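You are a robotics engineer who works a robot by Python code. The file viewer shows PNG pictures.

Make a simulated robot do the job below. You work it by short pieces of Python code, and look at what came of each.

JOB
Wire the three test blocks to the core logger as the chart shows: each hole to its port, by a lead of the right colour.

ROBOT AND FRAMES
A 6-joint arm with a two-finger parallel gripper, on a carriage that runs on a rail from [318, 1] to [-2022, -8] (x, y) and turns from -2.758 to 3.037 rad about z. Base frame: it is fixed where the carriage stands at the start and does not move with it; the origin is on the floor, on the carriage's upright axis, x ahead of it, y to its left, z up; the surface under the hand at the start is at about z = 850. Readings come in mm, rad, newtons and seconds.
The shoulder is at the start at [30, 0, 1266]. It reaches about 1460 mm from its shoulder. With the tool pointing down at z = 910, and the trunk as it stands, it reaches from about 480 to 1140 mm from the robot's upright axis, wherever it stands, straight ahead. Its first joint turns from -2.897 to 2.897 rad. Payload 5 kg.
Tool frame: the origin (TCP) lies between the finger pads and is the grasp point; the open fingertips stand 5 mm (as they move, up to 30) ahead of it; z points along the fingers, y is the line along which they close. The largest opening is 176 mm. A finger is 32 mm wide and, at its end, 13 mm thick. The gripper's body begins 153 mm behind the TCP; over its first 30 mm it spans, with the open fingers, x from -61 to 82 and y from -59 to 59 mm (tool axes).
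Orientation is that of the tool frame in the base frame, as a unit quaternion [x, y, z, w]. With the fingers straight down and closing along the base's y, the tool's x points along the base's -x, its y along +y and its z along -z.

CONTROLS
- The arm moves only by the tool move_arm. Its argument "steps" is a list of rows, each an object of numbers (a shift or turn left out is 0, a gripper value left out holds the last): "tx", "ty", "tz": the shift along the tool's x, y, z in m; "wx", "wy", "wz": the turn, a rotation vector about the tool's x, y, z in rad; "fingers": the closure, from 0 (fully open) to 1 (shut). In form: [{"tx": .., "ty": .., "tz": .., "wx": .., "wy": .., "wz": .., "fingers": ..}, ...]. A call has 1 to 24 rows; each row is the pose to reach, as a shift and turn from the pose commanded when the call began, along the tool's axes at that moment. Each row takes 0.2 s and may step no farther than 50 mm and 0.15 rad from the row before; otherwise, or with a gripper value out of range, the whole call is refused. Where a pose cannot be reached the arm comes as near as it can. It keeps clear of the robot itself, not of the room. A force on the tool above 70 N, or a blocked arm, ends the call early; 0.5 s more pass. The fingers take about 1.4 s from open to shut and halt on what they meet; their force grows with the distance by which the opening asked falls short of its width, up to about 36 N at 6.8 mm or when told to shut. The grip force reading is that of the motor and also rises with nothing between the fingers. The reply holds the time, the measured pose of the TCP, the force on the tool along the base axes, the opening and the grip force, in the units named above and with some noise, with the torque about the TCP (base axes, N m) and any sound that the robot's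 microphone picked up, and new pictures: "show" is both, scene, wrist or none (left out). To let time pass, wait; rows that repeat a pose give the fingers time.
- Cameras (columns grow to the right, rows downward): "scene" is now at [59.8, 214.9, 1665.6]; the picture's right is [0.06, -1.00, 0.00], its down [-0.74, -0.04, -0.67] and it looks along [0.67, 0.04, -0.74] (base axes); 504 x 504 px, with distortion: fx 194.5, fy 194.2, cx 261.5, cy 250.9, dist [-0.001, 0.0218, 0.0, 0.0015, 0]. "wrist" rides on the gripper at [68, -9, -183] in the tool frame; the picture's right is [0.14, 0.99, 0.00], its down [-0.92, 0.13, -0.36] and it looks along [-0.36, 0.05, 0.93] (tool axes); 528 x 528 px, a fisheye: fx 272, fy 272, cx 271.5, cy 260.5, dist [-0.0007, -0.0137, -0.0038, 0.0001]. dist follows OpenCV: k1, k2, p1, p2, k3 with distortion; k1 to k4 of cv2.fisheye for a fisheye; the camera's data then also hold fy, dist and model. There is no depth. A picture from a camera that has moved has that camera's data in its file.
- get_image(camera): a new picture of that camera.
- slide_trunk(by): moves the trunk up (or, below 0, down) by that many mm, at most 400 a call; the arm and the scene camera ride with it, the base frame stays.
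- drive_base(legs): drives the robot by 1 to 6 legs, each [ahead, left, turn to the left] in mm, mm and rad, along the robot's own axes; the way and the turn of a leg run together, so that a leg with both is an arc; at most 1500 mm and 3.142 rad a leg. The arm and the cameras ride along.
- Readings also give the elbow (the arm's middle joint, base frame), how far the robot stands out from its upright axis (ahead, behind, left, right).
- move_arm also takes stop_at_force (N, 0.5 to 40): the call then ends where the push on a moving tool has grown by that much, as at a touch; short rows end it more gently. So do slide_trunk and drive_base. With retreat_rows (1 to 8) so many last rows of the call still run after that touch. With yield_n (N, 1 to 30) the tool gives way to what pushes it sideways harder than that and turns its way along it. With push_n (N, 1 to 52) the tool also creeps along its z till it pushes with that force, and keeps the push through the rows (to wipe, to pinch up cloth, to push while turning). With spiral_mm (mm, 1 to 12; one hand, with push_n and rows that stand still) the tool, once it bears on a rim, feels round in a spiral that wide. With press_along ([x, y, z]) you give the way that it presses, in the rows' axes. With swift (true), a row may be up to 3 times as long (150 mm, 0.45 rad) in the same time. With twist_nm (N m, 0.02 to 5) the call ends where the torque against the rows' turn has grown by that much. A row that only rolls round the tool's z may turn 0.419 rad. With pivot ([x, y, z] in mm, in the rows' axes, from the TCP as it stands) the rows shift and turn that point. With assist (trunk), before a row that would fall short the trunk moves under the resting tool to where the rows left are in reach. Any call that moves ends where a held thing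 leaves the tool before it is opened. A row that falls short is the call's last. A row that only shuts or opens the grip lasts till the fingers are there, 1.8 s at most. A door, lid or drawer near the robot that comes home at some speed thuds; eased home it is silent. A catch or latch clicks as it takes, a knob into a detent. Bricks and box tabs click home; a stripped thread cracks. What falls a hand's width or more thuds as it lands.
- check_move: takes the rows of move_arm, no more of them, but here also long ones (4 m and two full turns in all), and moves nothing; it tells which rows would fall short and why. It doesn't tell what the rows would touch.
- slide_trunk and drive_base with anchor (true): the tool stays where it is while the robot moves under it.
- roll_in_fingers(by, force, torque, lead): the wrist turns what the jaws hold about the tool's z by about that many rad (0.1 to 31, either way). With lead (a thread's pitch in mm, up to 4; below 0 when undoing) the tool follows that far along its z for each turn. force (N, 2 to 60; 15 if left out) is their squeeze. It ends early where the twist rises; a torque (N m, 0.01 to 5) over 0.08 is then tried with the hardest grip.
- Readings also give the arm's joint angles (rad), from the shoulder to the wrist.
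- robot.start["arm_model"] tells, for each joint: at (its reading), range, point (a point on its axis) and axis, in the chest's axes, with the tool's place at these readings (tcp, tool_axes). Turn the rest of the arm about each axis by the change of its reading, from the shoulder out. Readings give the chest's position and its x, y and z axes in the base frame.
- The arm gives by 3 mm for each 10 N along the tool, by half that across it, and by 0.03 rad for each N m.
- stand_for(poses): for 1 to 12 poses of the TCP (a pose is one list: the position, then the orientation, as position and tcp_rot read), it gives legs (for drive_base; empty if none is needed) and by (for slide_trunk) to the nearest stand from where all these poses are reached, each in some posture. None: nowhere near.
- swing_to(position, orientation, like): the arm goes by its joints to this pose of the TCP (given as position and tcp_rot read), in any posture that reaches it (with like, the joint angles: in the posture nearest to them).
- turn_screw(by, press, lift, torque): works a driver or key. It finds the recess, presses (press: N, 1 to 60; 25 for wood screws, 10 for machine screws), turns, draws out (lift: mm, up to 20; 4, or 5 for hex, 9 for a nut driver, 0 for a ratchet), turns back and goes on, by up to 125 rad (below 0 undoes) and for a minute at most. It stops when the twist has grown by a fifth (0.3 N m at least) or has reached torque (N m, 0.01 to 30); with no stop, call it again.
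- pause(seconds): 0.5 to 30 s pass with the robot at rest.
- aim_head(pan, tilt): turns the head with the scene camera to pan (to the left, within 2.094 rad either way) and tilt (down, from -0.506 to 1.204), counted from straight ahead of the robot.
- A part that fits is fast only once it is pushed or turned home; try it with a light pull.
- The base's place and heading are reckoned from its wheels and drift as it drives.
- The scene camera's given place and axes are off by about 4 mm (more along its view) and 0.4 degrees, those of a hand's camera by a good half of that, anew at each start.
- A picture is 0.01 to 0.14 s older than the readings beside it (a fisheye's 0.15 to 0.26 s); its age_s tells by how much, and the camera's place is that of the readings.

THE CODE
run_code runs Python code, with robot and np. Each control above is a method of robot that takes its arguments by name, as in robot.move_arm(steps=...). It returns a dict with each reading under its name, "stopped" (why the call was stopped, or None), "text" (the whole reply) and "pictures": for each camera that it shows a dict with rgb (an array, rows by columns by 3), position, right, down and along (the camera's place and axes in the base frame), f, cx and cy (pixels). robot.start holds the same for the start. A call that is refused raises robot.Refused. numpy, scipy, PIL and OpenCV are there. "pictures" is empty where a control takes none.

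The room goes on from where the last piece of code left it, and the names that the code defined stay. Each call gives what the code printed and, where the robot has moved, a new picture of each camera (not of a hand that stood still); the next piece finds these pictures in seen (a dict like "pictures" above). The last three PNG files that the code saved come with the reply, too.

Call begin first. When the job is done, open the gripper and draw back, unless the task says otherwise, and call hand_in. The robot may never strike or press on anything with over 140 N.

Request:
begin()

```text
The code runs in /workdir/runs/start0.
time_s: 0.0
position: [613.6, -298.1, 1295.3]
tcp_rot: [0.0, 1.0, 0.001, 0.001]
contact_force: [1.2, -0.1, 0.0]
ft_torque: [0.0, 0.0, 0.0]
gripper_width: 175.7
grip_force: 0.1
joint angles: [0.471, 0.319, 0.0, 1.876, 0.0, 0.944, -0.471]
elbow: [248.8, -111.6, 1870.2]
trunk travel left (down, up): [-233.0, 117.0]
robot x, y, heading: [0.9, 0.5, 0.002]
stands out: [683.0, 2252.0, 344.0, 417.0]
chest position: [0.4, -0.0, 1266.2]
chest axes: [[1.0, 0.0, 0.0], [0.0, 1.0, 0.0], [0.0, 0.0, 1.0]]
head pan, tilt: [0.061, 0.831]
at 0 s; pictures: scene, wrist
```

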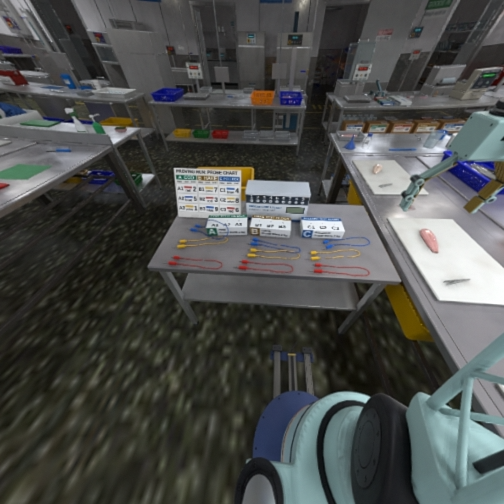

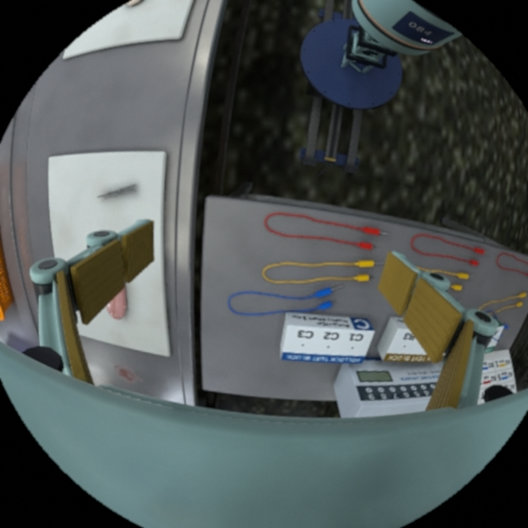

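```python
import numpy as np, cv2
from PIL import Image
s=robot.start
for k,v in s.items():
    if k not in('pictures',): print(k, ':', v)
for k,p in s['pictures'].items():
    print(k,{a:b for a,b in p.items() if a!='rgb'})
im=Image.fromarray(s['pictures']['scene']['rgb'])
im.crop((140,150,400,300)).resize((1300,750),Image.BICUBIC).save('a.png')
Image.fromarray(s['pictures']['wrist']['rgb']).resize((1056,1056),Image.BICUBIC).save('b.png')
print([m for m in dir(robot) if not m.startswith('_')])
```

```text
stopped : None
text : time_s: 0.0
position: [613.6, -298.1, 1295.3]
tcp_rot: [0.0, 1.0, 0.001, 0.001]
contact_force: [1.2, -0.1, 0.0]
ft_torque: [0.0, 0.0, 0.0]
gripper_width: 175.7
grip_force: 0.1
joint angles: [0.471, 0.319, 0.0, 1.876, 0.0, 0.944, -0.471]
elbow: [248.8, -111.6, 1870.2]
trunk travel left (down, up): [-233.0, 117.0]
robot x, y, heading: [0.9, 0.5, 0.002]
stands out: [683.0, 2252.0, 344.0, 417.0]
chest position: [0.4, -0.0, 1266.2]
chest axes: [[1.0, 0.0, 0.0], [0.0, 1.0, 0.0], [0.0, 0.0, 1.0]]
head pan, tilt: [0.061, 0.831]
time_s : 0.0
position : [613.6, -298.1, 1295.3]
tcp_rot : [0.0, 1.0, 0.001, 0.001]
contact_force : [1.2, -0.1, 0.0]
ft_torque : [0.0, 0.0, 0.0]
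gripper_width : 175.7
grip_force : 0.1
joint angles : [0.471, 0.319, 0.0, 1.876, 0.0, 0.944, -0.471]
elbow : [248.8, -111.6, 1870.2]
trunk travel left (down, up) : [-233.0, 117.0]
robot x, y, heading : [0.9, 0.5, 0.002]
stands out : [683.0, 2252.0, 344.0, 417.0]
chest position : [0.4, -0.0, 1266.2]
chest axes : [[1.0, 0.0, 0.0], [0.0, 1.0, 0.0], [0.0, 0.0, 1.0]]
head pan, tilt : [0.061, 0.831]
arm_model : {'at': [0.47037, 0.32009, 0.0, 1.87658, -0.00017, 0.9451, -0.47037], 'range': [[-2.86234, 2.86234], [-1.46608, 2.05949], [0.0, 0.0], [0.03491, 2.56563], [-2.86234, 2.86234], [-2.00713, 2.00713], [-3.00197, 3.00197]], 'point': [[30.0, 0.0, -178.0], [30.0, 0.0, 0.0], [84.7, -27.8, 185.0], [250.3, -112.0, 602.5], [382.5, -179.3, 550.8], [613.6, -296.8, 363.4], [613.6, -296.8, 293.4]], 'axis': [[0.0, 0.0, -1.0], [0.4533, 0.8914, 0.0], [0.0, 0.0, 0.0], [0.4533, 0.8914, 0.0], [0.7224, -0.3674, -0.5857], [0.4532, 0.8914, -0.0001], [-0.0001, 0.0, -1.0]], 'slides': [False, False, False, False, False, False, False], 'tcp': [613.6, -296.8, 30.4], 'tool_axes': [[-1.0, 0.0, 0.0001], [0.0, 1.0, 0.0], [-0.0001, 0.0, -1.0]]}
scene {'position': array([  59.8,  214.9, 1665.6]), 'right': array([ 0.0607, -0.9982,  0.    ]), 'down': array([-0.7372, -0.0448, -0.6741]), 'along': array([ 0.6729,  0.0409, -0.7386]), 'f': 194.5, 'cx': 261.5, 'cy': 250.9, 'fy': 194.2, 'dist': array([-0.001 ,  0.0218,  0.    ,  0.0015,  0.    ]), 'model': 'radial', 'age_s': 0.045}
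wrist {'position': array([ 545.7, -307.5, 1479.3]), 'right': array([-1.365e-01,  9.906e-01,  2.000e-04]), 'down': array([0.9233, 0.1272, 0.3623]), 'along': array([ 0.359 ,  0.0496, -0.932 ]), 'f': 272.0, 'cx': 271.5, 'cy': 260.5, 'fy': 272.0, 'dist': array([-0.0007, -0.0137, -0.0038,  0.0001]), 'model': 'fisheye', 'age_s': 0.214}
['Refused', 'start']
at 0 s; pictures: a.png, b.png
```

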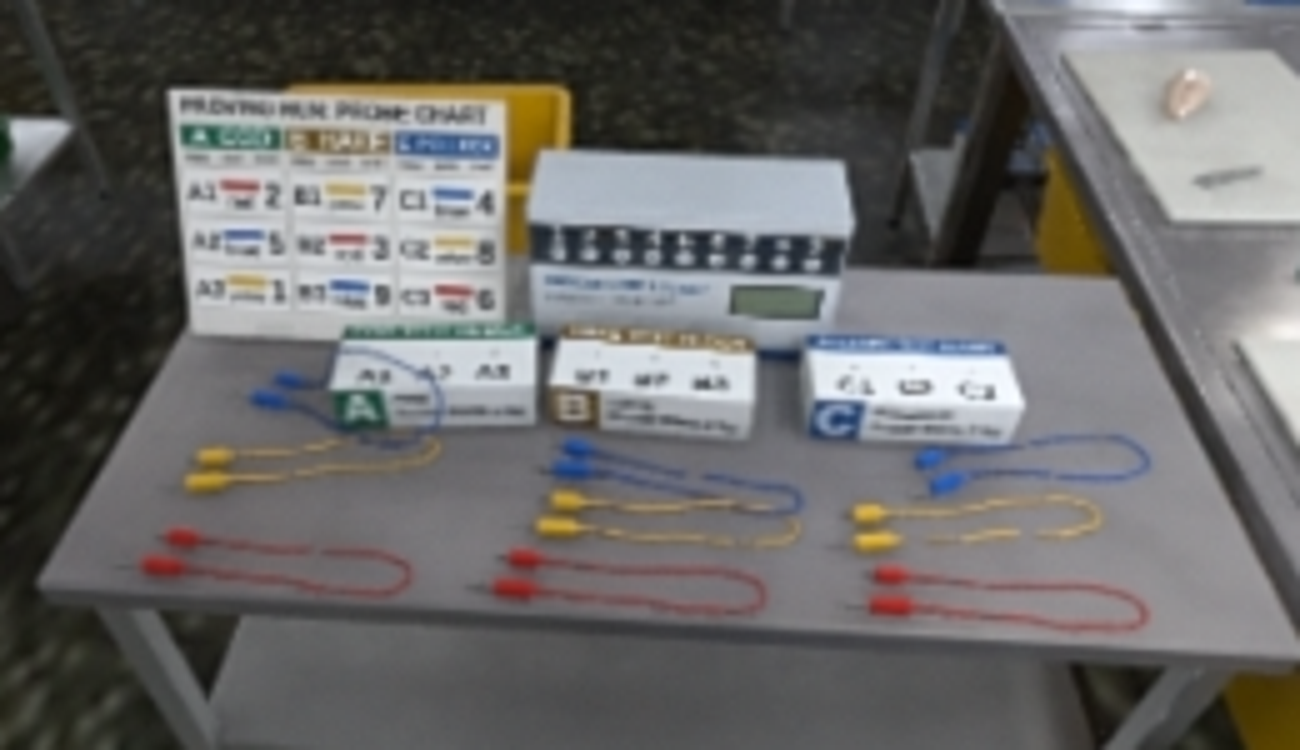

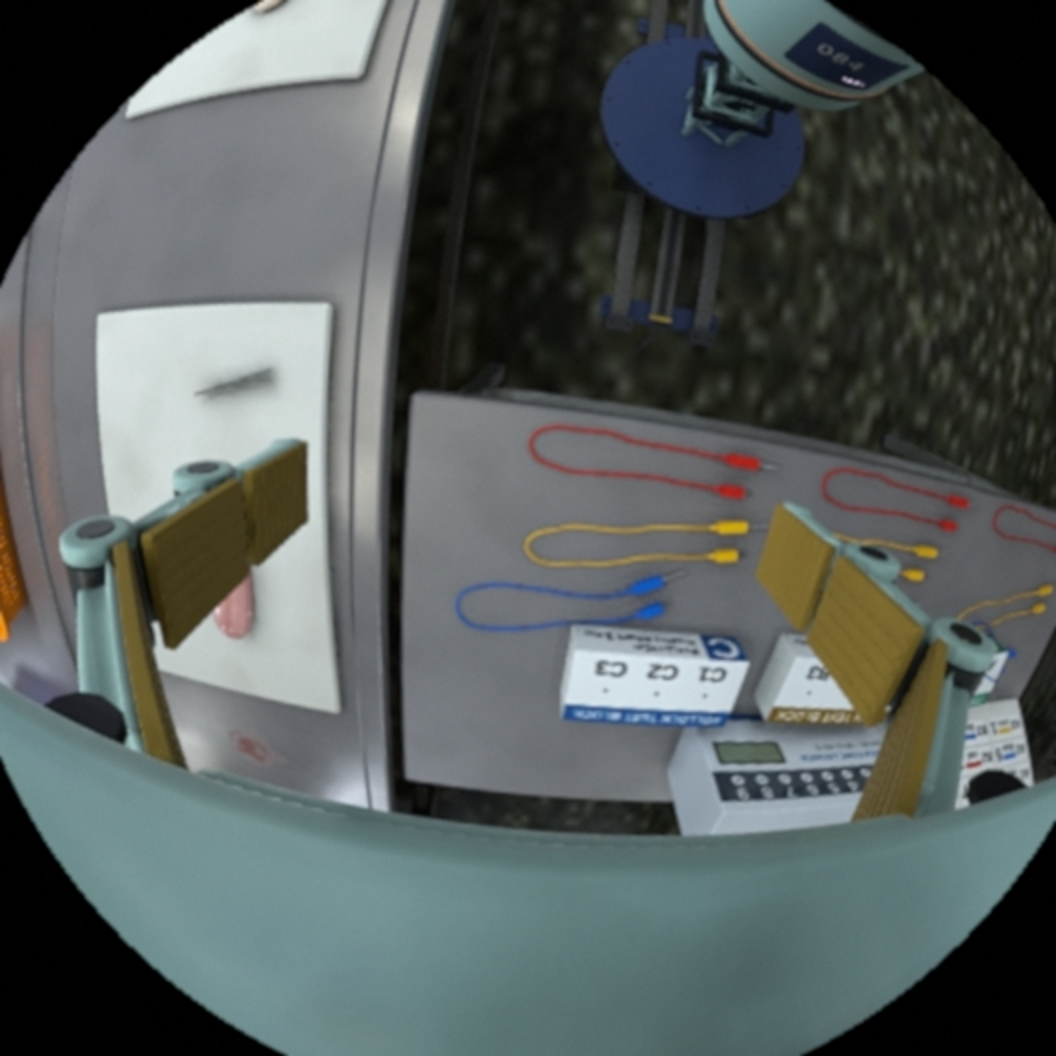

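```python
lib = r'''
import numpy as np, cv2, pickle, time
from PIL import Image, ImageDraw
from scipy.spatial.transform import Rotation as Rot
def ray(p,uv):
    uv=np.array(uv,float).reshape(-1,1,2)
    K=np.array([[p['f'],0,p['cx']],[0,p.get('fy',p['f']),p['cy']],[0,0,1.]])
    if p.get('model')=='fisheye':
        x=(uv[:,0,0]-p['cx'])/p['f']; y=(uv[:,0,1]-p['cy'])/p['fy']
        rd=np.hypot(x,y); th=rd.copy(); k=p['dist']
        for _ in range(20):
            t2=th*th
            f=th*(1+k[0]*t2+k[1]*t2**2+k[2]*t2**3+k[3]*t2**4)-rd
            df=1+3*k[0]*t2+5*k[1]*t2**2+7*k[2]*t2**3+9*k[3]*t2**4
            th=th-f/df
        s=np.where(rd>1e-9,np.sin(th)/np.maximum(rd,1e-9),1)
        d=np.stack([x*s,y*s,np.cos(th)],1)
    else:
        n=cv2.undistortPoints(uv,K,np.array(p['dist'],float))[:,0,:]
        d=np.concatenate([n,np.ones((len(n),1))],1)
    R=np.stack([p['right'],p['down'],p['along']],1)
    d=d@R.T
    d/=np.linalg.norm(d,axis=1,keepdims=True)
    return d[0] if len(d)==1 else d
def proj(p,X):
    X=np.array(X,float); one=X.ndim==1; X=X.reshape(-1,3)
    R=np.stack([p['right'],p['down'],p['along']],1)
    c=(X-p['position'])@R
    if p.get('model')=='fisheye':
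        r=np.hypot(c[:,0],c[:,1]); th=np.arctan2(r,c[:,2]); k=p['dist']; t2=th*th
        rd=th*(1+k[0]*t2+k[1]*t2**2+k[2]*t2**3+k[3]*t2**4)
        s=rd/np.maximum(r,1e-9)
        o=np.stack([p['f']*c[:,0]*s+p['cx'],p['fy']*c[:,1]*s+p['cy']],1)
    else:
        K=np.array([[p['f'],0,p['cx']],[0,p.get('fy',p['f']),p['cy']],[0,0,1.]])
        o=cv2.projectPoints(c.reshape(-1,1,3),np.zeros(3),np.zeros(3),K,np.array(p['dist'],float))[0][:,0,:]
    return o[0] if one else o
def onz(p,uv,z):
    d=ray(p,uv); o=np.array(p['position'],float)
    if d.ndim==1: return o+d*(z-o[2])/d[2]
    return o+d*((z-o[2])/d[:,2])[:,None]
def onplane(p,uv,P0,n):
    d=ray(p,uv); o=np.array(p['position'],float); n=np.array(n,float)
    t=((np.array(P0)-o)@n)/(d@n)
    return o+d*t if d.ndim==1 else o+d*t[:,None]
def tri(obs):
    A=np.zeros((3,3)); b=np.zeros(3)
    for p,uv in obs:
        d=ray(p,uv); M=np.eye(3)-np.outer(d,d); A+=M; b+=M@np.array(p['position'])
    X=np.linalg.solve(A,b)
    return X,[np.round(proj(p,X)-np.array(uv),1).tolist() for p,uv in obs]
'''
open('lib.py','w').write(lib)
exec(lib)
np.set_printoptions(precision=1,suppress=True)
S=s['pictures']['scene'];W=s['pictures']['wrist']
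def sc(u,v): return (140+(u+.5)/5-.5,150+(v+.5)/5-.5)
def wc(u,v): return ((u+.5)/2-.5,(v+.5)/2-.5)
for n,a,b in [('corner near right',(1298,657),(414,394)),('corner far right',(1120,281),(404,778)),('red probe',(890,607),(742,461)),('red plug',(890,575),(732,492)),('yel probe',(875,542),(732,527)),('C2 hole',(912,364),(656,693)),('C top near right',(1025,402),(573,651)),('port9',(812,263),(738,779))]:
    print(n,*tri([(S,sc(*a)),(W,wc(*b))]))
```

```text
corner near right [ 655.  -449.3  829.6] [[0.7, 0.4], [0.8, 1.1]]
corner far right [1299.5 -450.2  842.3] [[-0.1, -0.2], [-0.1, -0.5]]
red probe [675.3 -38.8 852.4] [[0.3, 0.4], [0.4, 0.8]]
red plug [716.1 -43.5 854.9] [[0.2, 0.3], [0.3, 0.7]]
yel probe [761.  -32.4 856.4] [[0.1, 0.2], [0.2, 0.4]]
C2 hole [989.8 -92.6 917.2] [[0.2, 0.6], [0.4, 1.3]]
C top near right [ 935.7 -214.9  912.1] [[0.2, 0.5], [0.4, 1.1]]
port9 [1069.9   33.5 1001.2] [[0.1, 0.5], [0.2, 0.9]]
at 0 s; pictures: none, as the robot has not moved
```

```python
lib2 = r'''
class St: pass
st=St()
def upd(r,cmd=None):
    st.r=r; st.P=np.array(r['position'],float); st.R=Rot.from_quat(r['tcp_rot']).as_matrix()
    if cmd is not None: st.cP,st.cR=cmd[0].copy(),cmd[1].copy()
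    else: st.cP,st.cR=st.P.copy(),st.R.copy()
def brief(r):
    print('t',r['time_s'],'P',r['position'],'F',r['contact_force'],'T',r['ft_torque'],'w',r['gripper_width'],'g',r['grip_force'],'stop:',r['stopped'])
def row(P,R,f=None,P0=None,R0=None):
    P0=st.cP if P0 is None else P0; R0=st.cR if R0 is None else R0
    t=R0.T@(np.array(P)-P0)/1000; w=Rot.from_matrix(R0.T@R).as_rotvec()
    d=dict(tx=float(t[0]),ty=float(t[1]),tz=float(t[2]),wx=float(w[0]),wy=float(w[1]),wz=float(w[2]))
    if f is not None: d['fingers']=float(f)
    return d
def interp(P0,R0,P,R,step=40,astep=0.12):
    w=Rot.from_matrix(R0.T@R).as_rotvec()
    n=int(max(1,np.ceil(np.linalg.norm(P-P0)/step),np.ceil(np.linalg.norm(w)/astep)))
    return [(P0+(P-P0)*i/n,R0@Rot.from_rotvec(w*i/n).as_matrix()) for i in range(1,n+1)]
def run_poses(ps,f=None,quiet=False,**kw):
    while ps:
        ch,ps=ps[:24],ps[24:]
        r=robot.move_arm(steps=[row(p,q,f) for p,q in ch],**kw)
        err=np.linalg.norm(np.array(r['position'])-ch[-1][0])
        aerr=Rot.from_matrix(Rot.from_quat(r['tcp_rot']).as_matrix().T@ch[-1][1]).magnitude()
        if r['stopped'] or err>8 or aerr>0.05:
            upd(r); print('STOP/SHORT err %.1f %.3f'%(err,aerr),r['stopped']); brief(r); st.ok=False; return r
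        upd(r,ch[-1])
    st.ok=True
    if not quiet: brief(r)
    return r
def move(P=None,R=None,f=None,step=40,astep=0.12,quiet=False,**kw):
    P=st.cP if P is None else np.array(P,float); R=st.cR if R is None else R
    return run_poses(interp(st.cP,st.cR,P,R,step,astep),f,quiet,**kw)
def check(P,R):
    r=robot.check_move(steps=[row(np.array(P,float),R)]); return r['text']
def toolR(z,x):
    z=np.array(z,float); z/=np.linalg.norm(z); x=np.array(x,float); x-=z*(x@z); x/=np.linalg.norm(x)
    return np.stack([x,np.cross(z,x),z],1)
def rz(a): return Rot.from_euler('z',a,degrees=True).as_matrix()
def ry(a): return Rot.from_euler('y',a,degrees=True).as_matrix()
def rx(a): return Rot.from_euler('x',a,degrees=True).as_matrix()
R0=toolR([0,0,-1],[-1,0,0])
pics={}
def snap(name=None,cam='wrist',n=1):
    rs=[robot.get_image(camera=cam) for _ in range(n)]
    p=dict(rs[-1]['pictures'][cam])
    if n>1:
        p['rgb']=np.mean([r['pictures'][cam]['rgb'] for r in rs],0).round().astype(np.uint8)
        for k in('position','right','down','along'): p[k]=np.mean([r['pictures'][cam][k] for r in rs],0)
    p['tP']=st.P.copy(); p['tR']=st.R.copy(); p['cP']=st.cP.copy(); p['cR']=st.cR.copy()
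    if name: pics[name]=p
    return p
def show(p,fn,box=None,k=2,marks=(),rot=False,grid=True):
    im=Image.fromarray(p['rgb'])
    if box is None: box=(0,0)+im.size
    box=[int(b) for b in box]
    im=im.crop(box); im=im.resize((int(im.size[0]*k),int(im.size[1]*k)),Image.BICUBIC)
    d=ImageDraw.Draw(im)
    for m in marks:
        u=(m[0]-box[0]+.5)*k-.5; v=(m[1]-box[1]+.5)*k-.5
        d.line([u-5,v,u+5,v],fill=(255,0,255)); d.line([u,v-5,u,v+5],fill=(255,0,255))
    if grid and not rot:
        g=50 if k<3 else (20 if k<6 else 10)
        for u in range((box[0]//g+1)*g,box[2],g):
            U=(u-box[0]+.5)*k-.5; d.line([U,0,U,8],fill=(0,255,0)); d.text((U+2,8),str(u),fill=(0,255,0))
        for v in range((box[1]//g+1)*g,box[3],g):
            V=(v-box[1]+.5)*k-.5; d.line([0,V,8,V],fill=(0,255,0)); d.text((10,V-5),str(v),fill=(0,255,0))
    if rot: im=im.rotate(180)
    if fn: im.save(fn)
    return im
def rect(p,O,ex,ey,w,h,res=0.5):
    # picture of the plane O + a*ex + b*ey, a in 0..w (right), b in 0..h (down), res mm/px
    a,b=np.meshgrid(np.arange(0,w,res),np.arange(0,h,res))
    X=np.array(O,float)+a[...,None]*np.array(ex,float)+b[...,None]*np.array(ey,float)
    uv=proj(p,X.reshape(-1,3)).reshape(a.shape+(2,)).astype(np.float32)
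    return cv2.remap(p['rgb'],uv[...,0],uv[...,1],cv2.INTER_CUBIC)
def top(p,fn,x0,x1,y0,y1,z,res=0.5,marks=(),g=50):
    # top view: up = +x, left = +y
    im=Image.fromarray(rect(p,[x1,y1,z],[0,-1,0],[-1,0,0],y1-y0,x1-x0,res)); d=ImageDraw.Draw(im)
    for y in range(int(np.ceil(y0/g)*g),int(y1)+1,g):
        U=(y1-y)/res; d.line([U,0,U,8],fill=(0,255,0)); d.text((U+2,8),str(y),fill=(0,255,0))
        for x in range(int(np.ceil(x0/g)*g),int(x1)+1,g):
            V=(x1-x)/res; d.line([U-1,V,U+1,V],fill=(0,255,0)); d.line([U,V-1,U,V+1],fill=(0,255,0))
    for x in range(int(np.ceil(x0/g)*g),int(x1)+1,g):
        V=(x1-x)/res; d.line([0,V,8,V],fill=(0,255,0)); d.text((10,V-5),str(x),fill=(0,255,0))
    for m in marks:
        U=(y1-m[1])/res; V=(x1-m[0])/res
        d.line([U-6,V,U+6,V],fill=(255,0,255)); d.line([U,V-6,U,V+6],fill=(255,0,255))
    if fn: im.save(fn)
    return im
'''
open('lib2.py','w').write(lib2); exec(lib2)
upd(robot.start); st.cR=R0.copy()
print(check([850,-100,1100],R0))
r=move([850,-100,1120],R0); print(r['text'])
p=snap('o1'); show(p,'a.png',rot=True)
r=move([850,200,1120],R0)
p=snap('o2'); show(p,'b.png',rot=True)
r=move([850,480,1120],R0); print(r['text'])
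p=snap('o3'); show(p,'c.png',rot=True)
```

```text
every row is in reach
t 2.8 P [849.7, -99.2, 1123.1] F [-0.8, -0.2, 0.6] T [-0.03, 0.0, 0.0] w 175.7 g 0.1 stop: None
time_s: 2.8
position: [849.7, -99.2, 1123.1]
tcp_rot: [0.0, 1.0, 0.001, 0.0]
contact_force: [-0.8, -0.2, 0.6]
ft_torque: [-0.03, 0.0, 0.0]
gripper_width: 175.7
grip_force: 0.1
joint angles: [0.12, 0.688, 0.0, 1.621, 0.0, 0.834, -0.119]
elbow: [471.3, -53.4, 1739.6]
joints allow a turn about the tool's z of: [3.142, -2.793]
trunk travel left (down, up): [-233.0, 117.0]
robot x, y, heading: [0.9, 0.5, 0.002]
stands out: [910.0, 2252.0, 344.0, 247.0]
chest position: [0.4, -0.0, 1266.2]
chest axes: [[1.0, 0.0, 0.0], [0.0, 1.0, 0.0], [0.0, 0.0, 1.0]]
head pan, tilt: [0.061, 0.831]
t 4.8 P [852.3, 201.3, 1122.6] F [-0.3, -0.5, 0.1] T [0.06, 0.0, 0.01] w 175.7 g 0.1 stop: None
t 7.0 P [850.8, 480.3, 1123.5] F [0.4, 0.1, -0.1] T [0.03, 0.0, 0.0] w 175.7 g 0.0 stop: None
time_s: 7.0
position: [850.8, 480.3, 1123.5]
tcp_rot: [0.0, 1.0, 0.0, 0.0]
contact_force: [0.4, 0.1, -0.1]
ft_torque: [0.03, 0.0, 0.0]
gripper_width: 175.7
grip_force: 0.0
joint angles: [-0.531, 0.862, 0.0, 1.237, 0.0, 1.042, 0.531]
elbow: [483.8, 264.7, 1654.7]
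joints allow a turn about the tool's z of: [2.443, -3.491]
trunk travel left (down, up): [-233.0, 117.0]
robot x, y, heading: [0.9, 0.5, 0.002]
stands out: [919.0, 2252.0, 601.0, 247.0]
chest position: [0.4, -0.0, 1266.2]
chest axes: [[1.0, 0.0, 0.0], [0.0, 1.0, 0.0], [0.0, 0.0, 1.0]]
head pan, tilt: [0.061, 0.831]
at 7 s; pictures: scene, wrist, a.png, b.png, c.png
```

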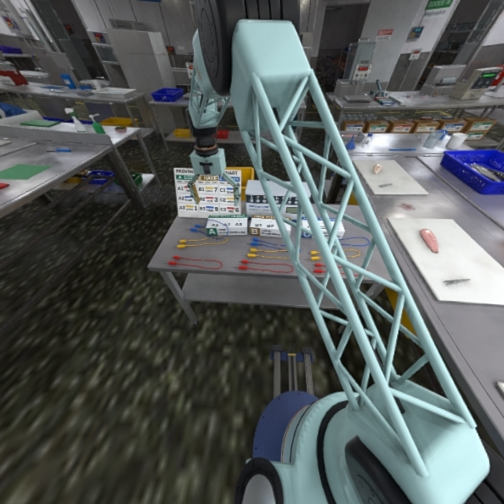

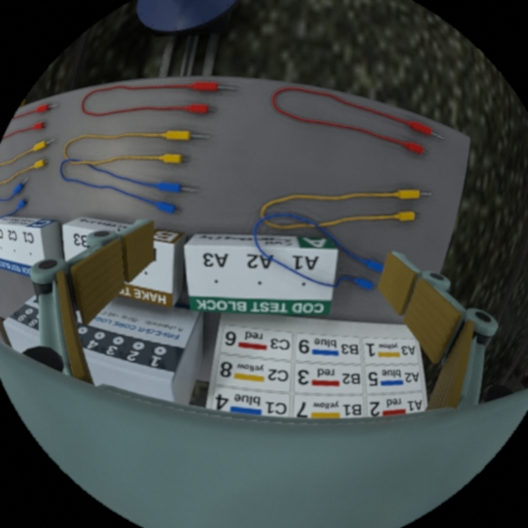

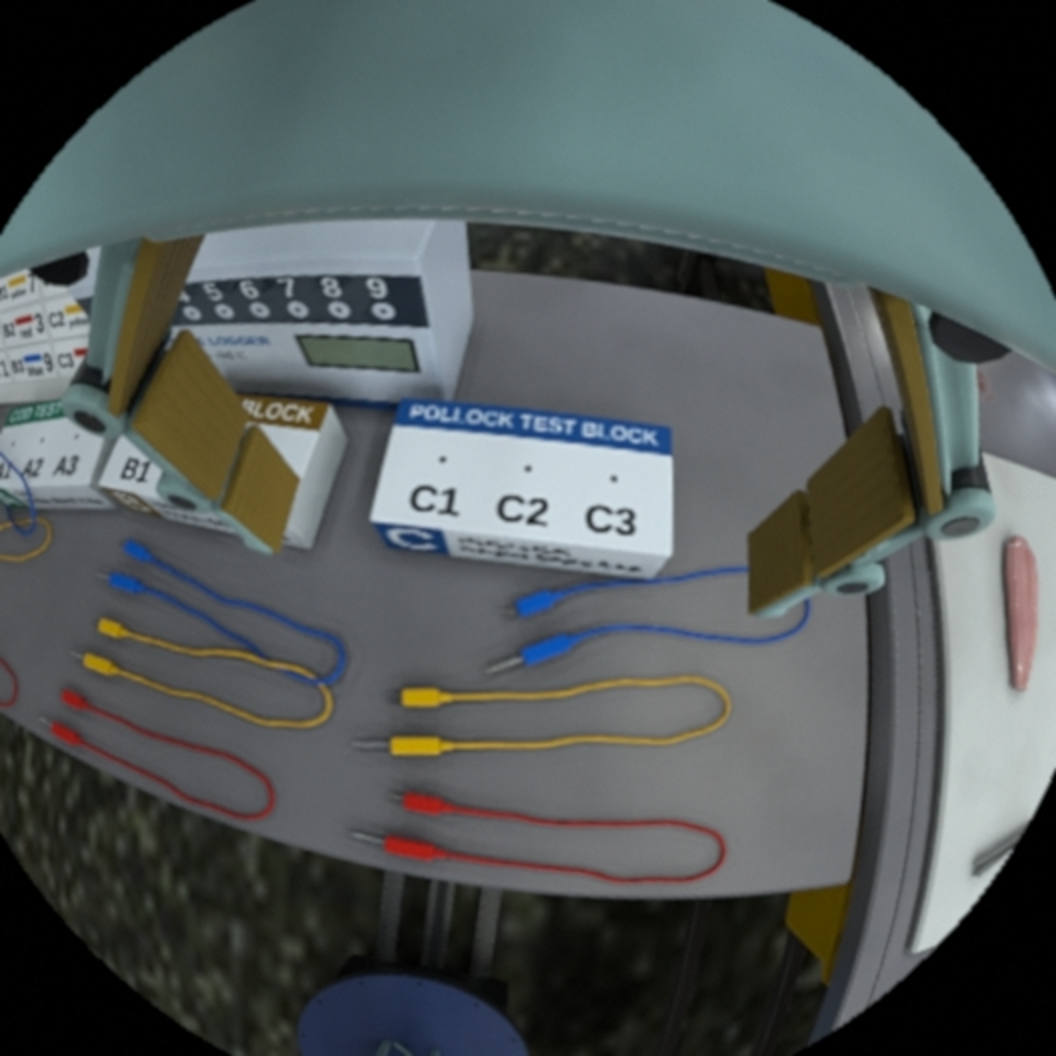

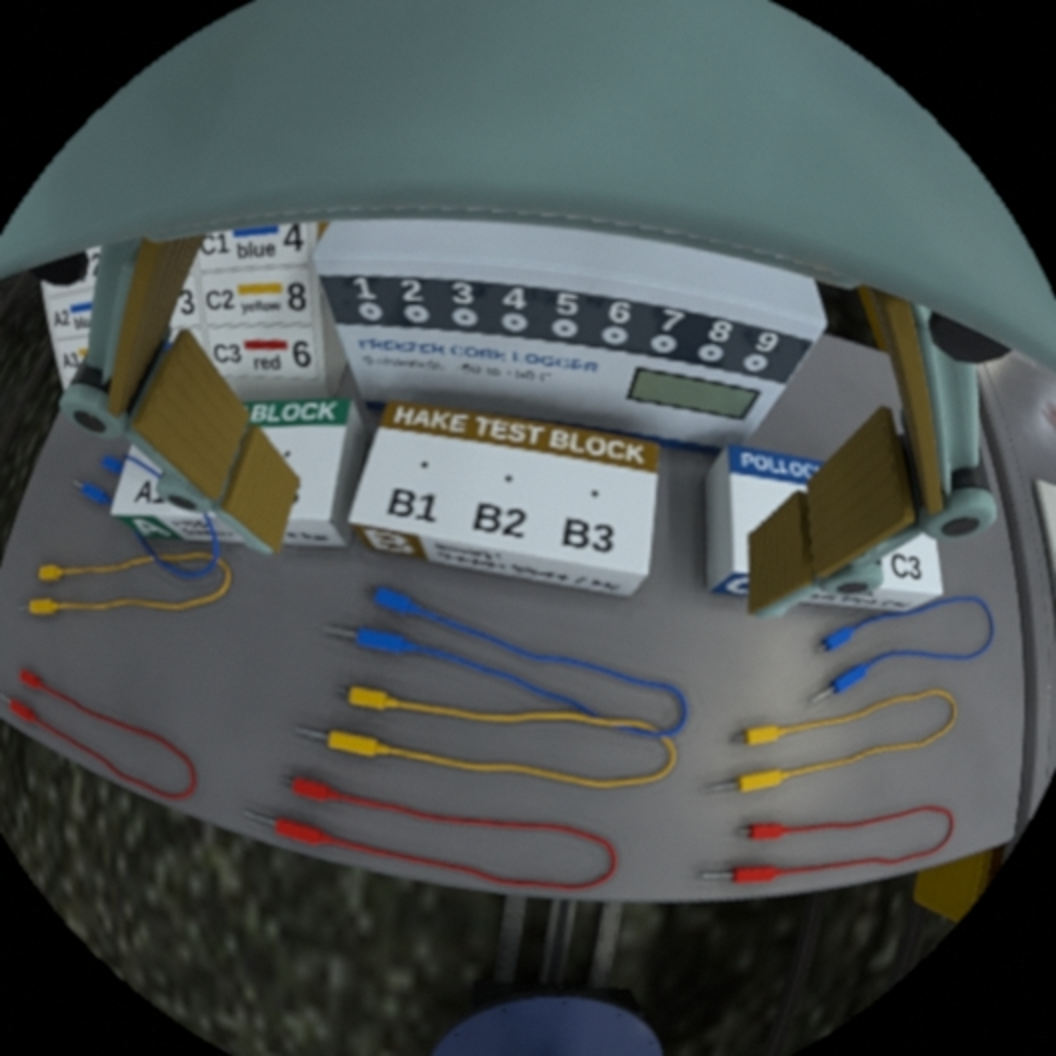

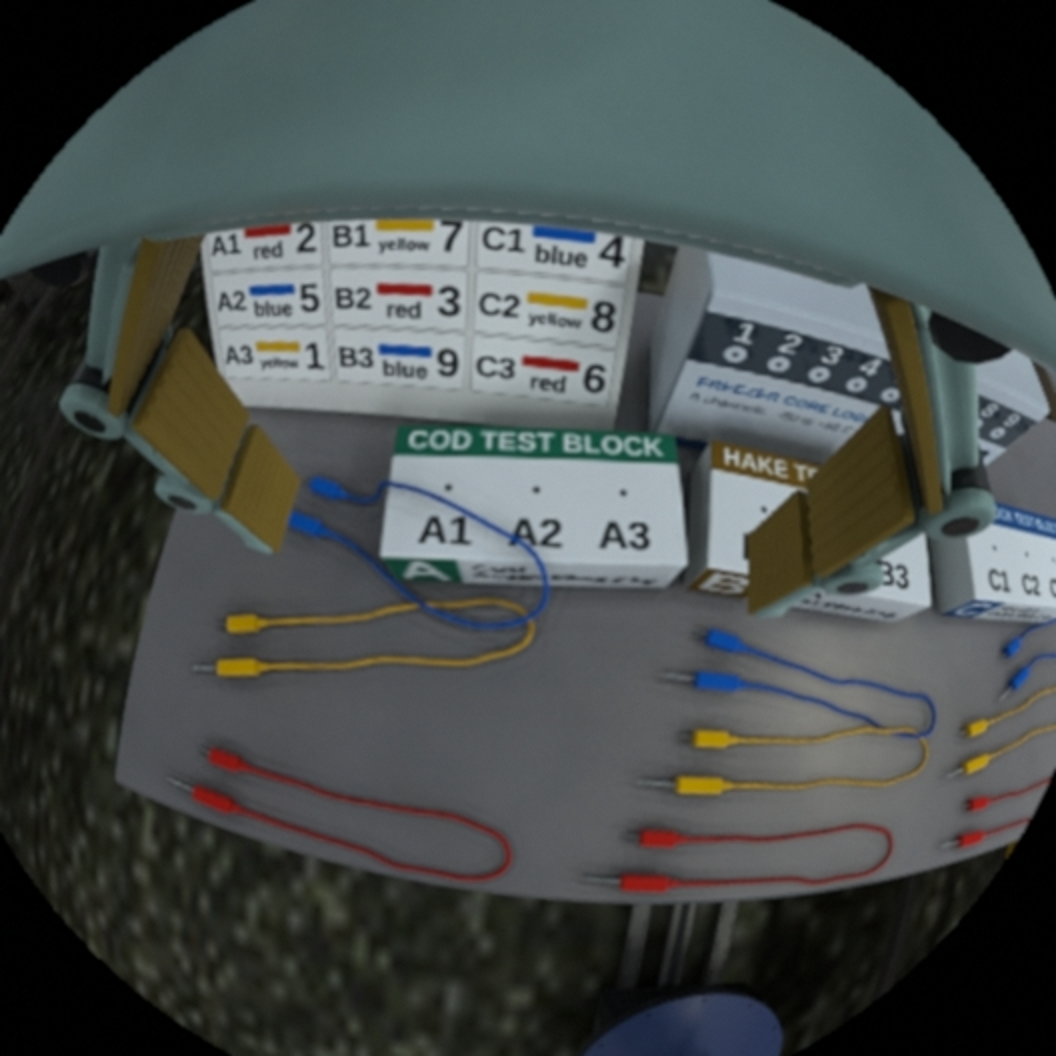

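```python
for i in range(4):
    r=robot.pause(seconds=0.5); print(r['position'],r['tcp_rot'],r['contact_force'],r['ft_torque'])
print(robot.get_image(camera='wrist').keys())
Rv=toolR([0.75,0,-0.66],[-1,0,0])
r=move([880,500,1130],Rv)
p=snap('chart',n=2); show(p,'a.png',rot=True)
r=move([930,200,1060],Rv)
p=snap('ports1',n=3); show(p,'b.png',rot=True)
r=move([800,200,1060],R0)
r=move([760,270,930],R0)
p=snap('leads1',n=3); show(p,'c.png',rot=True)
```

```text
[850.8, 480.2, 1123.5] [0.0, 1.0, 0.0, 0.0] [0.7, -0.2, -0.1] [-0.01, 0.01, 0.0]
[850.8, 480.3, 1123.5] [0.0, 1.0, 0.0, 0.0] [-0.5, -0.6, 0.0] [0.0, 0.0, -0.02]
[850.8, 480.2, 1123.5] [0.0, 1.0, 0.0, 0.0] [0.4, -0.2, 0.6] [0.0, 0.0, 0.03]
[850.8, 480.2, 1123.5] [0.0, 1.0, 0.0, 0.0] [-0.6, 0.0, 0.1] [0.01, 0.01, 0.01]
dict_keys(['stopped', 'text', 'taken', 'pictures'])
t 11.3 P [878.9, 501.9, 1130.7] F [0.1, 0.2, 0.0] T [0.03, 0.04, 0.01] w 175.7 g 0.1 stop: None
t 13.3 P [928.7, 202.2, 1061.2] F [-0.4, 0.7, 1.1] T [-0.09, -0.05, -0.08] w 175.7 g 0.0 stop: None
t 16.6 P [798.6, 200.2, 1061.5] F [-0.6, 0.1, 0.2] T [0.04, 0.01, -0.03] w 175.7 g 0.1 stop: None
t 18.1 P [760.0, 274.0, 928.5] F [0.0, 0.0, -0.3] T [-0.07, 0.07, 0.0] w 175.7 g 0.1 stop: None
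at 18 s; pictures: scene, wrist, a.png, b.png, c.png
```

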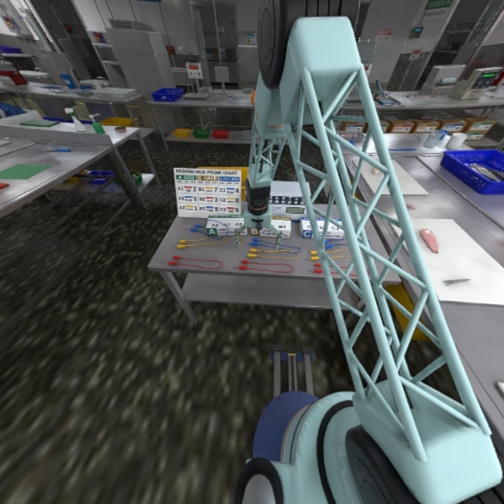

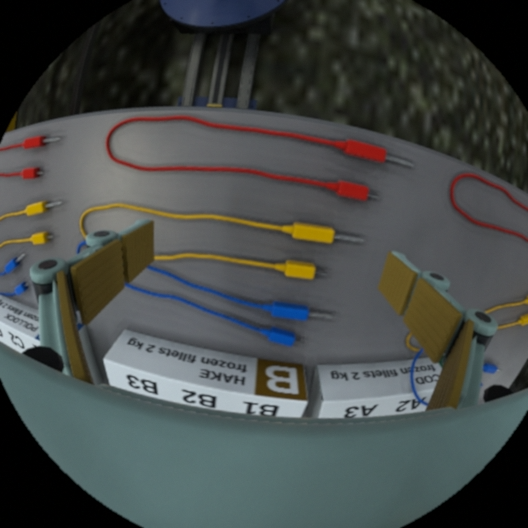

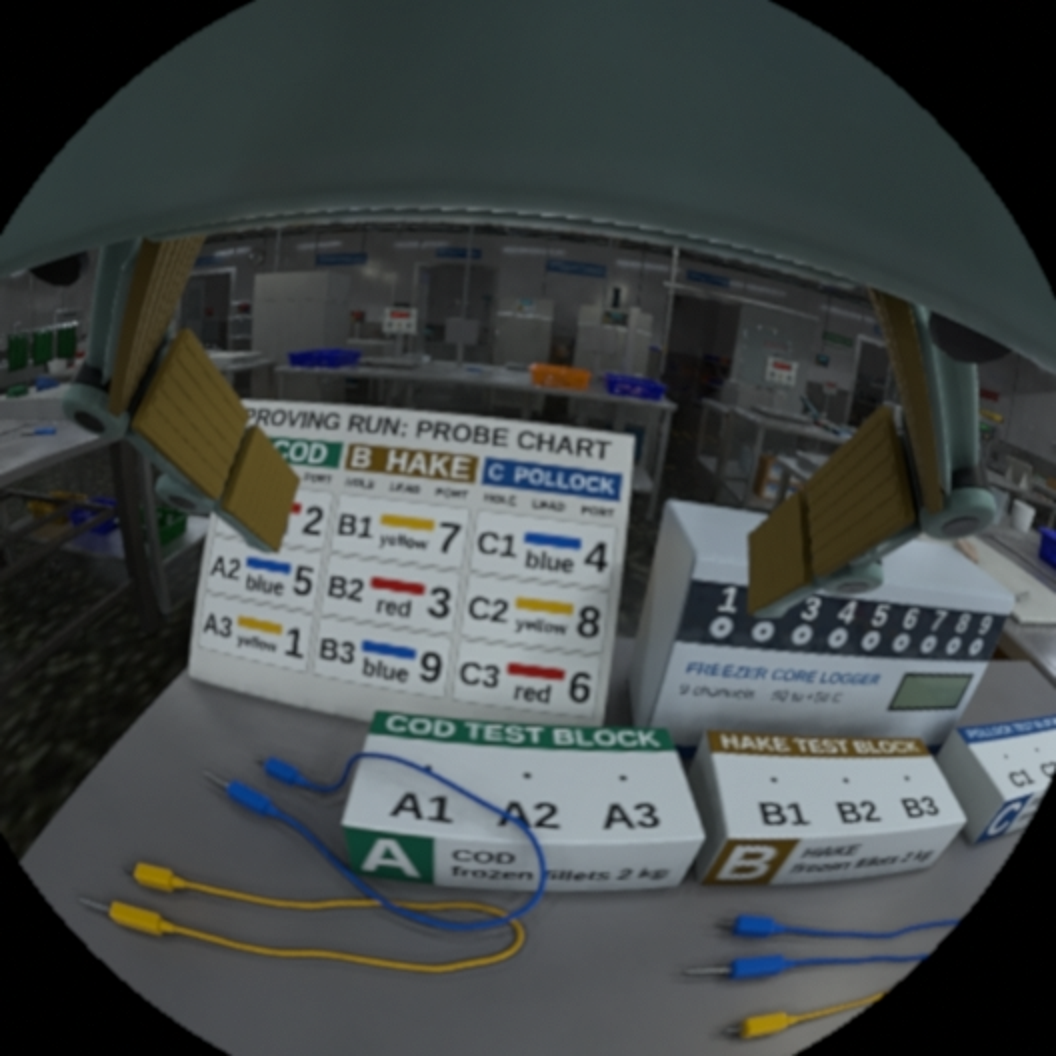

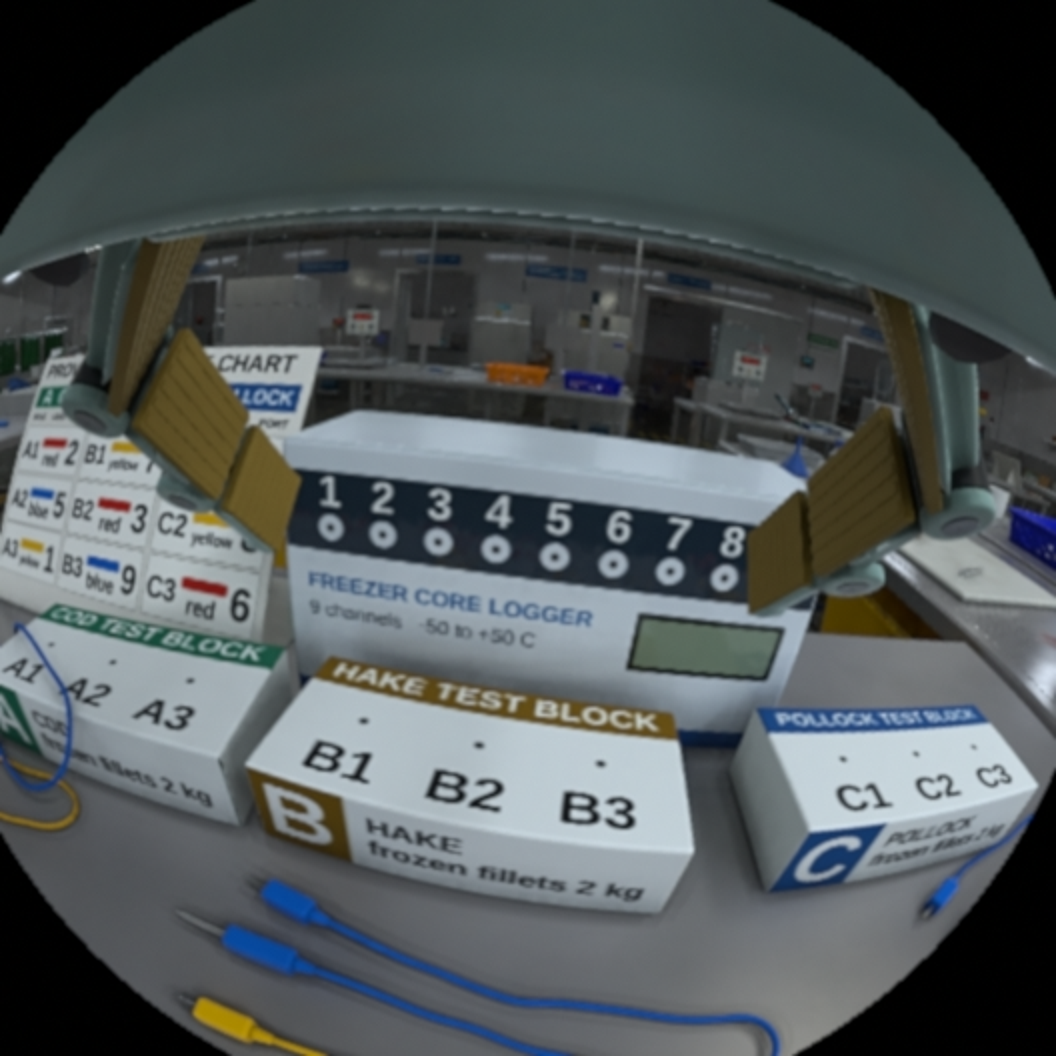

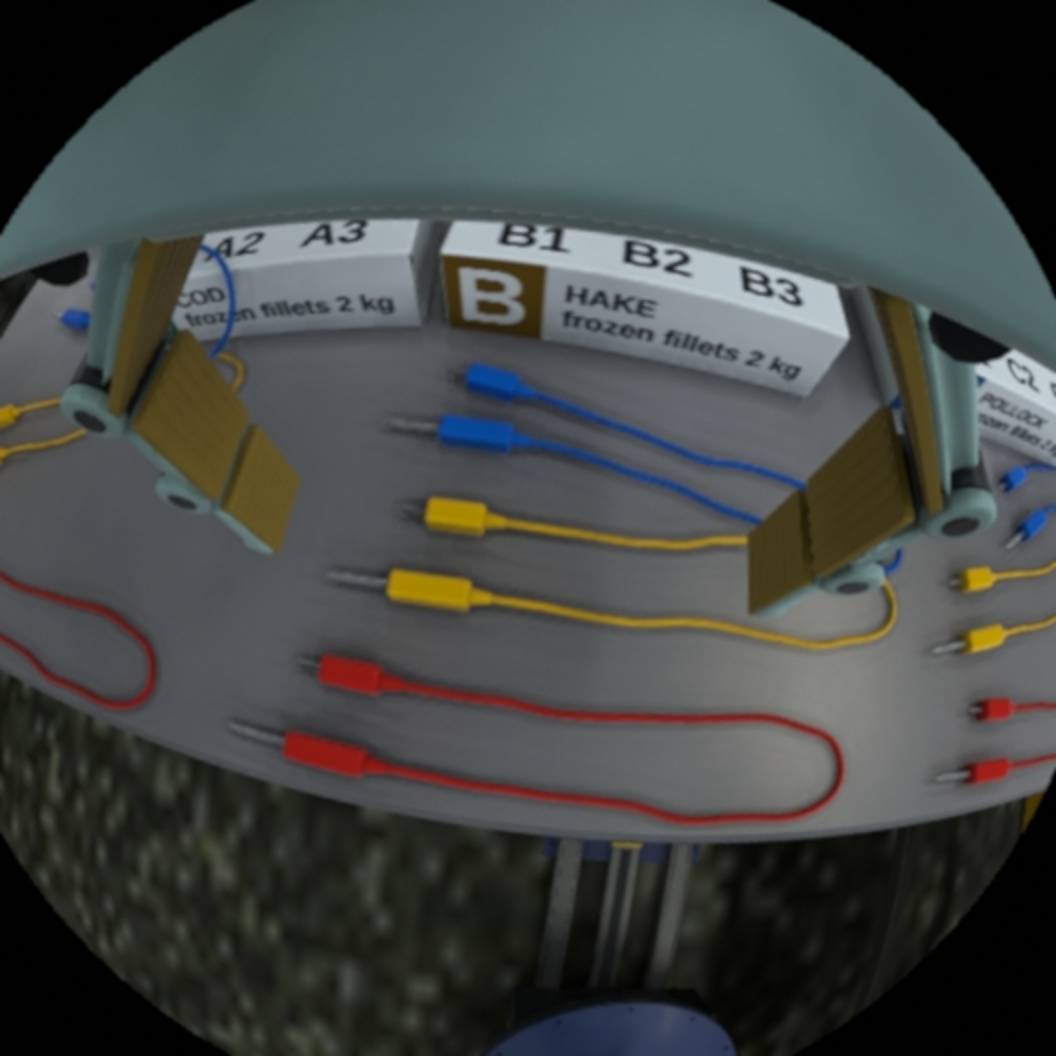

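```python
def upd(r,cmd=None):
    st.r=r; st.P=np.array(r['position'],float); st.R=Rot.from_quat(r['tcp_rot']).as_matrix()
    st.cP,st.cR=st.P.copy(),st.R.copy()
upd(r)
top(pics['leads1'],'a.png',660,880,230,400,858,res=0.2,g=20)
r=move([740,320,885],R0)
p=snap('leads2',n=3); top(p,'b.png',660,880,230,400,858,res=0.2,g=20)
r=move([740,320,960],R0)
Rs=toolR([0,-0.8,-0.6],[0,1,0]); 
print(check([740,320,930],Rs))
Rs=toolR([0.8,0,-0.6],[-1,0,0]); 
print(check([740,320,900],Rs))
r=move([760,320,900],Rs)
p=snap('leads3',n=3); show(p,'c.png',box=(160,100,400,340),k=5,rot=True)
```

```text
t 18.9 P [739.5, 318.8, 886.7] F [0.4, 0.7, 0.7] T [-0.02, -0.02, -0.05] w 175.7 g 0.0 stop: None
t 19.7 P [739.2, 319.6, 961.2] F [-0.1, -0.5, -1.0] T [0.0, 0.07, -0.03] w 175.7 g 0.0 stop: None
every row is in reach
would fall short: row 1 (row 1: the arm can't take that pose from this posture; short by 42.0 mm and 0.628 rad; another posture of the arm reaches the last pose; with assist the robot looks for a place from which the rows are in reach)
STOP/SHORT err 19.2 0.301 None
t 22.9 P [757.1, 318.9, 918.9] F [-0.3, 0.2, -0.9] T [0.03, 0.03, 0.02] w 175.7 g 0.1 stop: None
at 23 s; pictures: scene, wrist, a.png, b.png, c.png
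```

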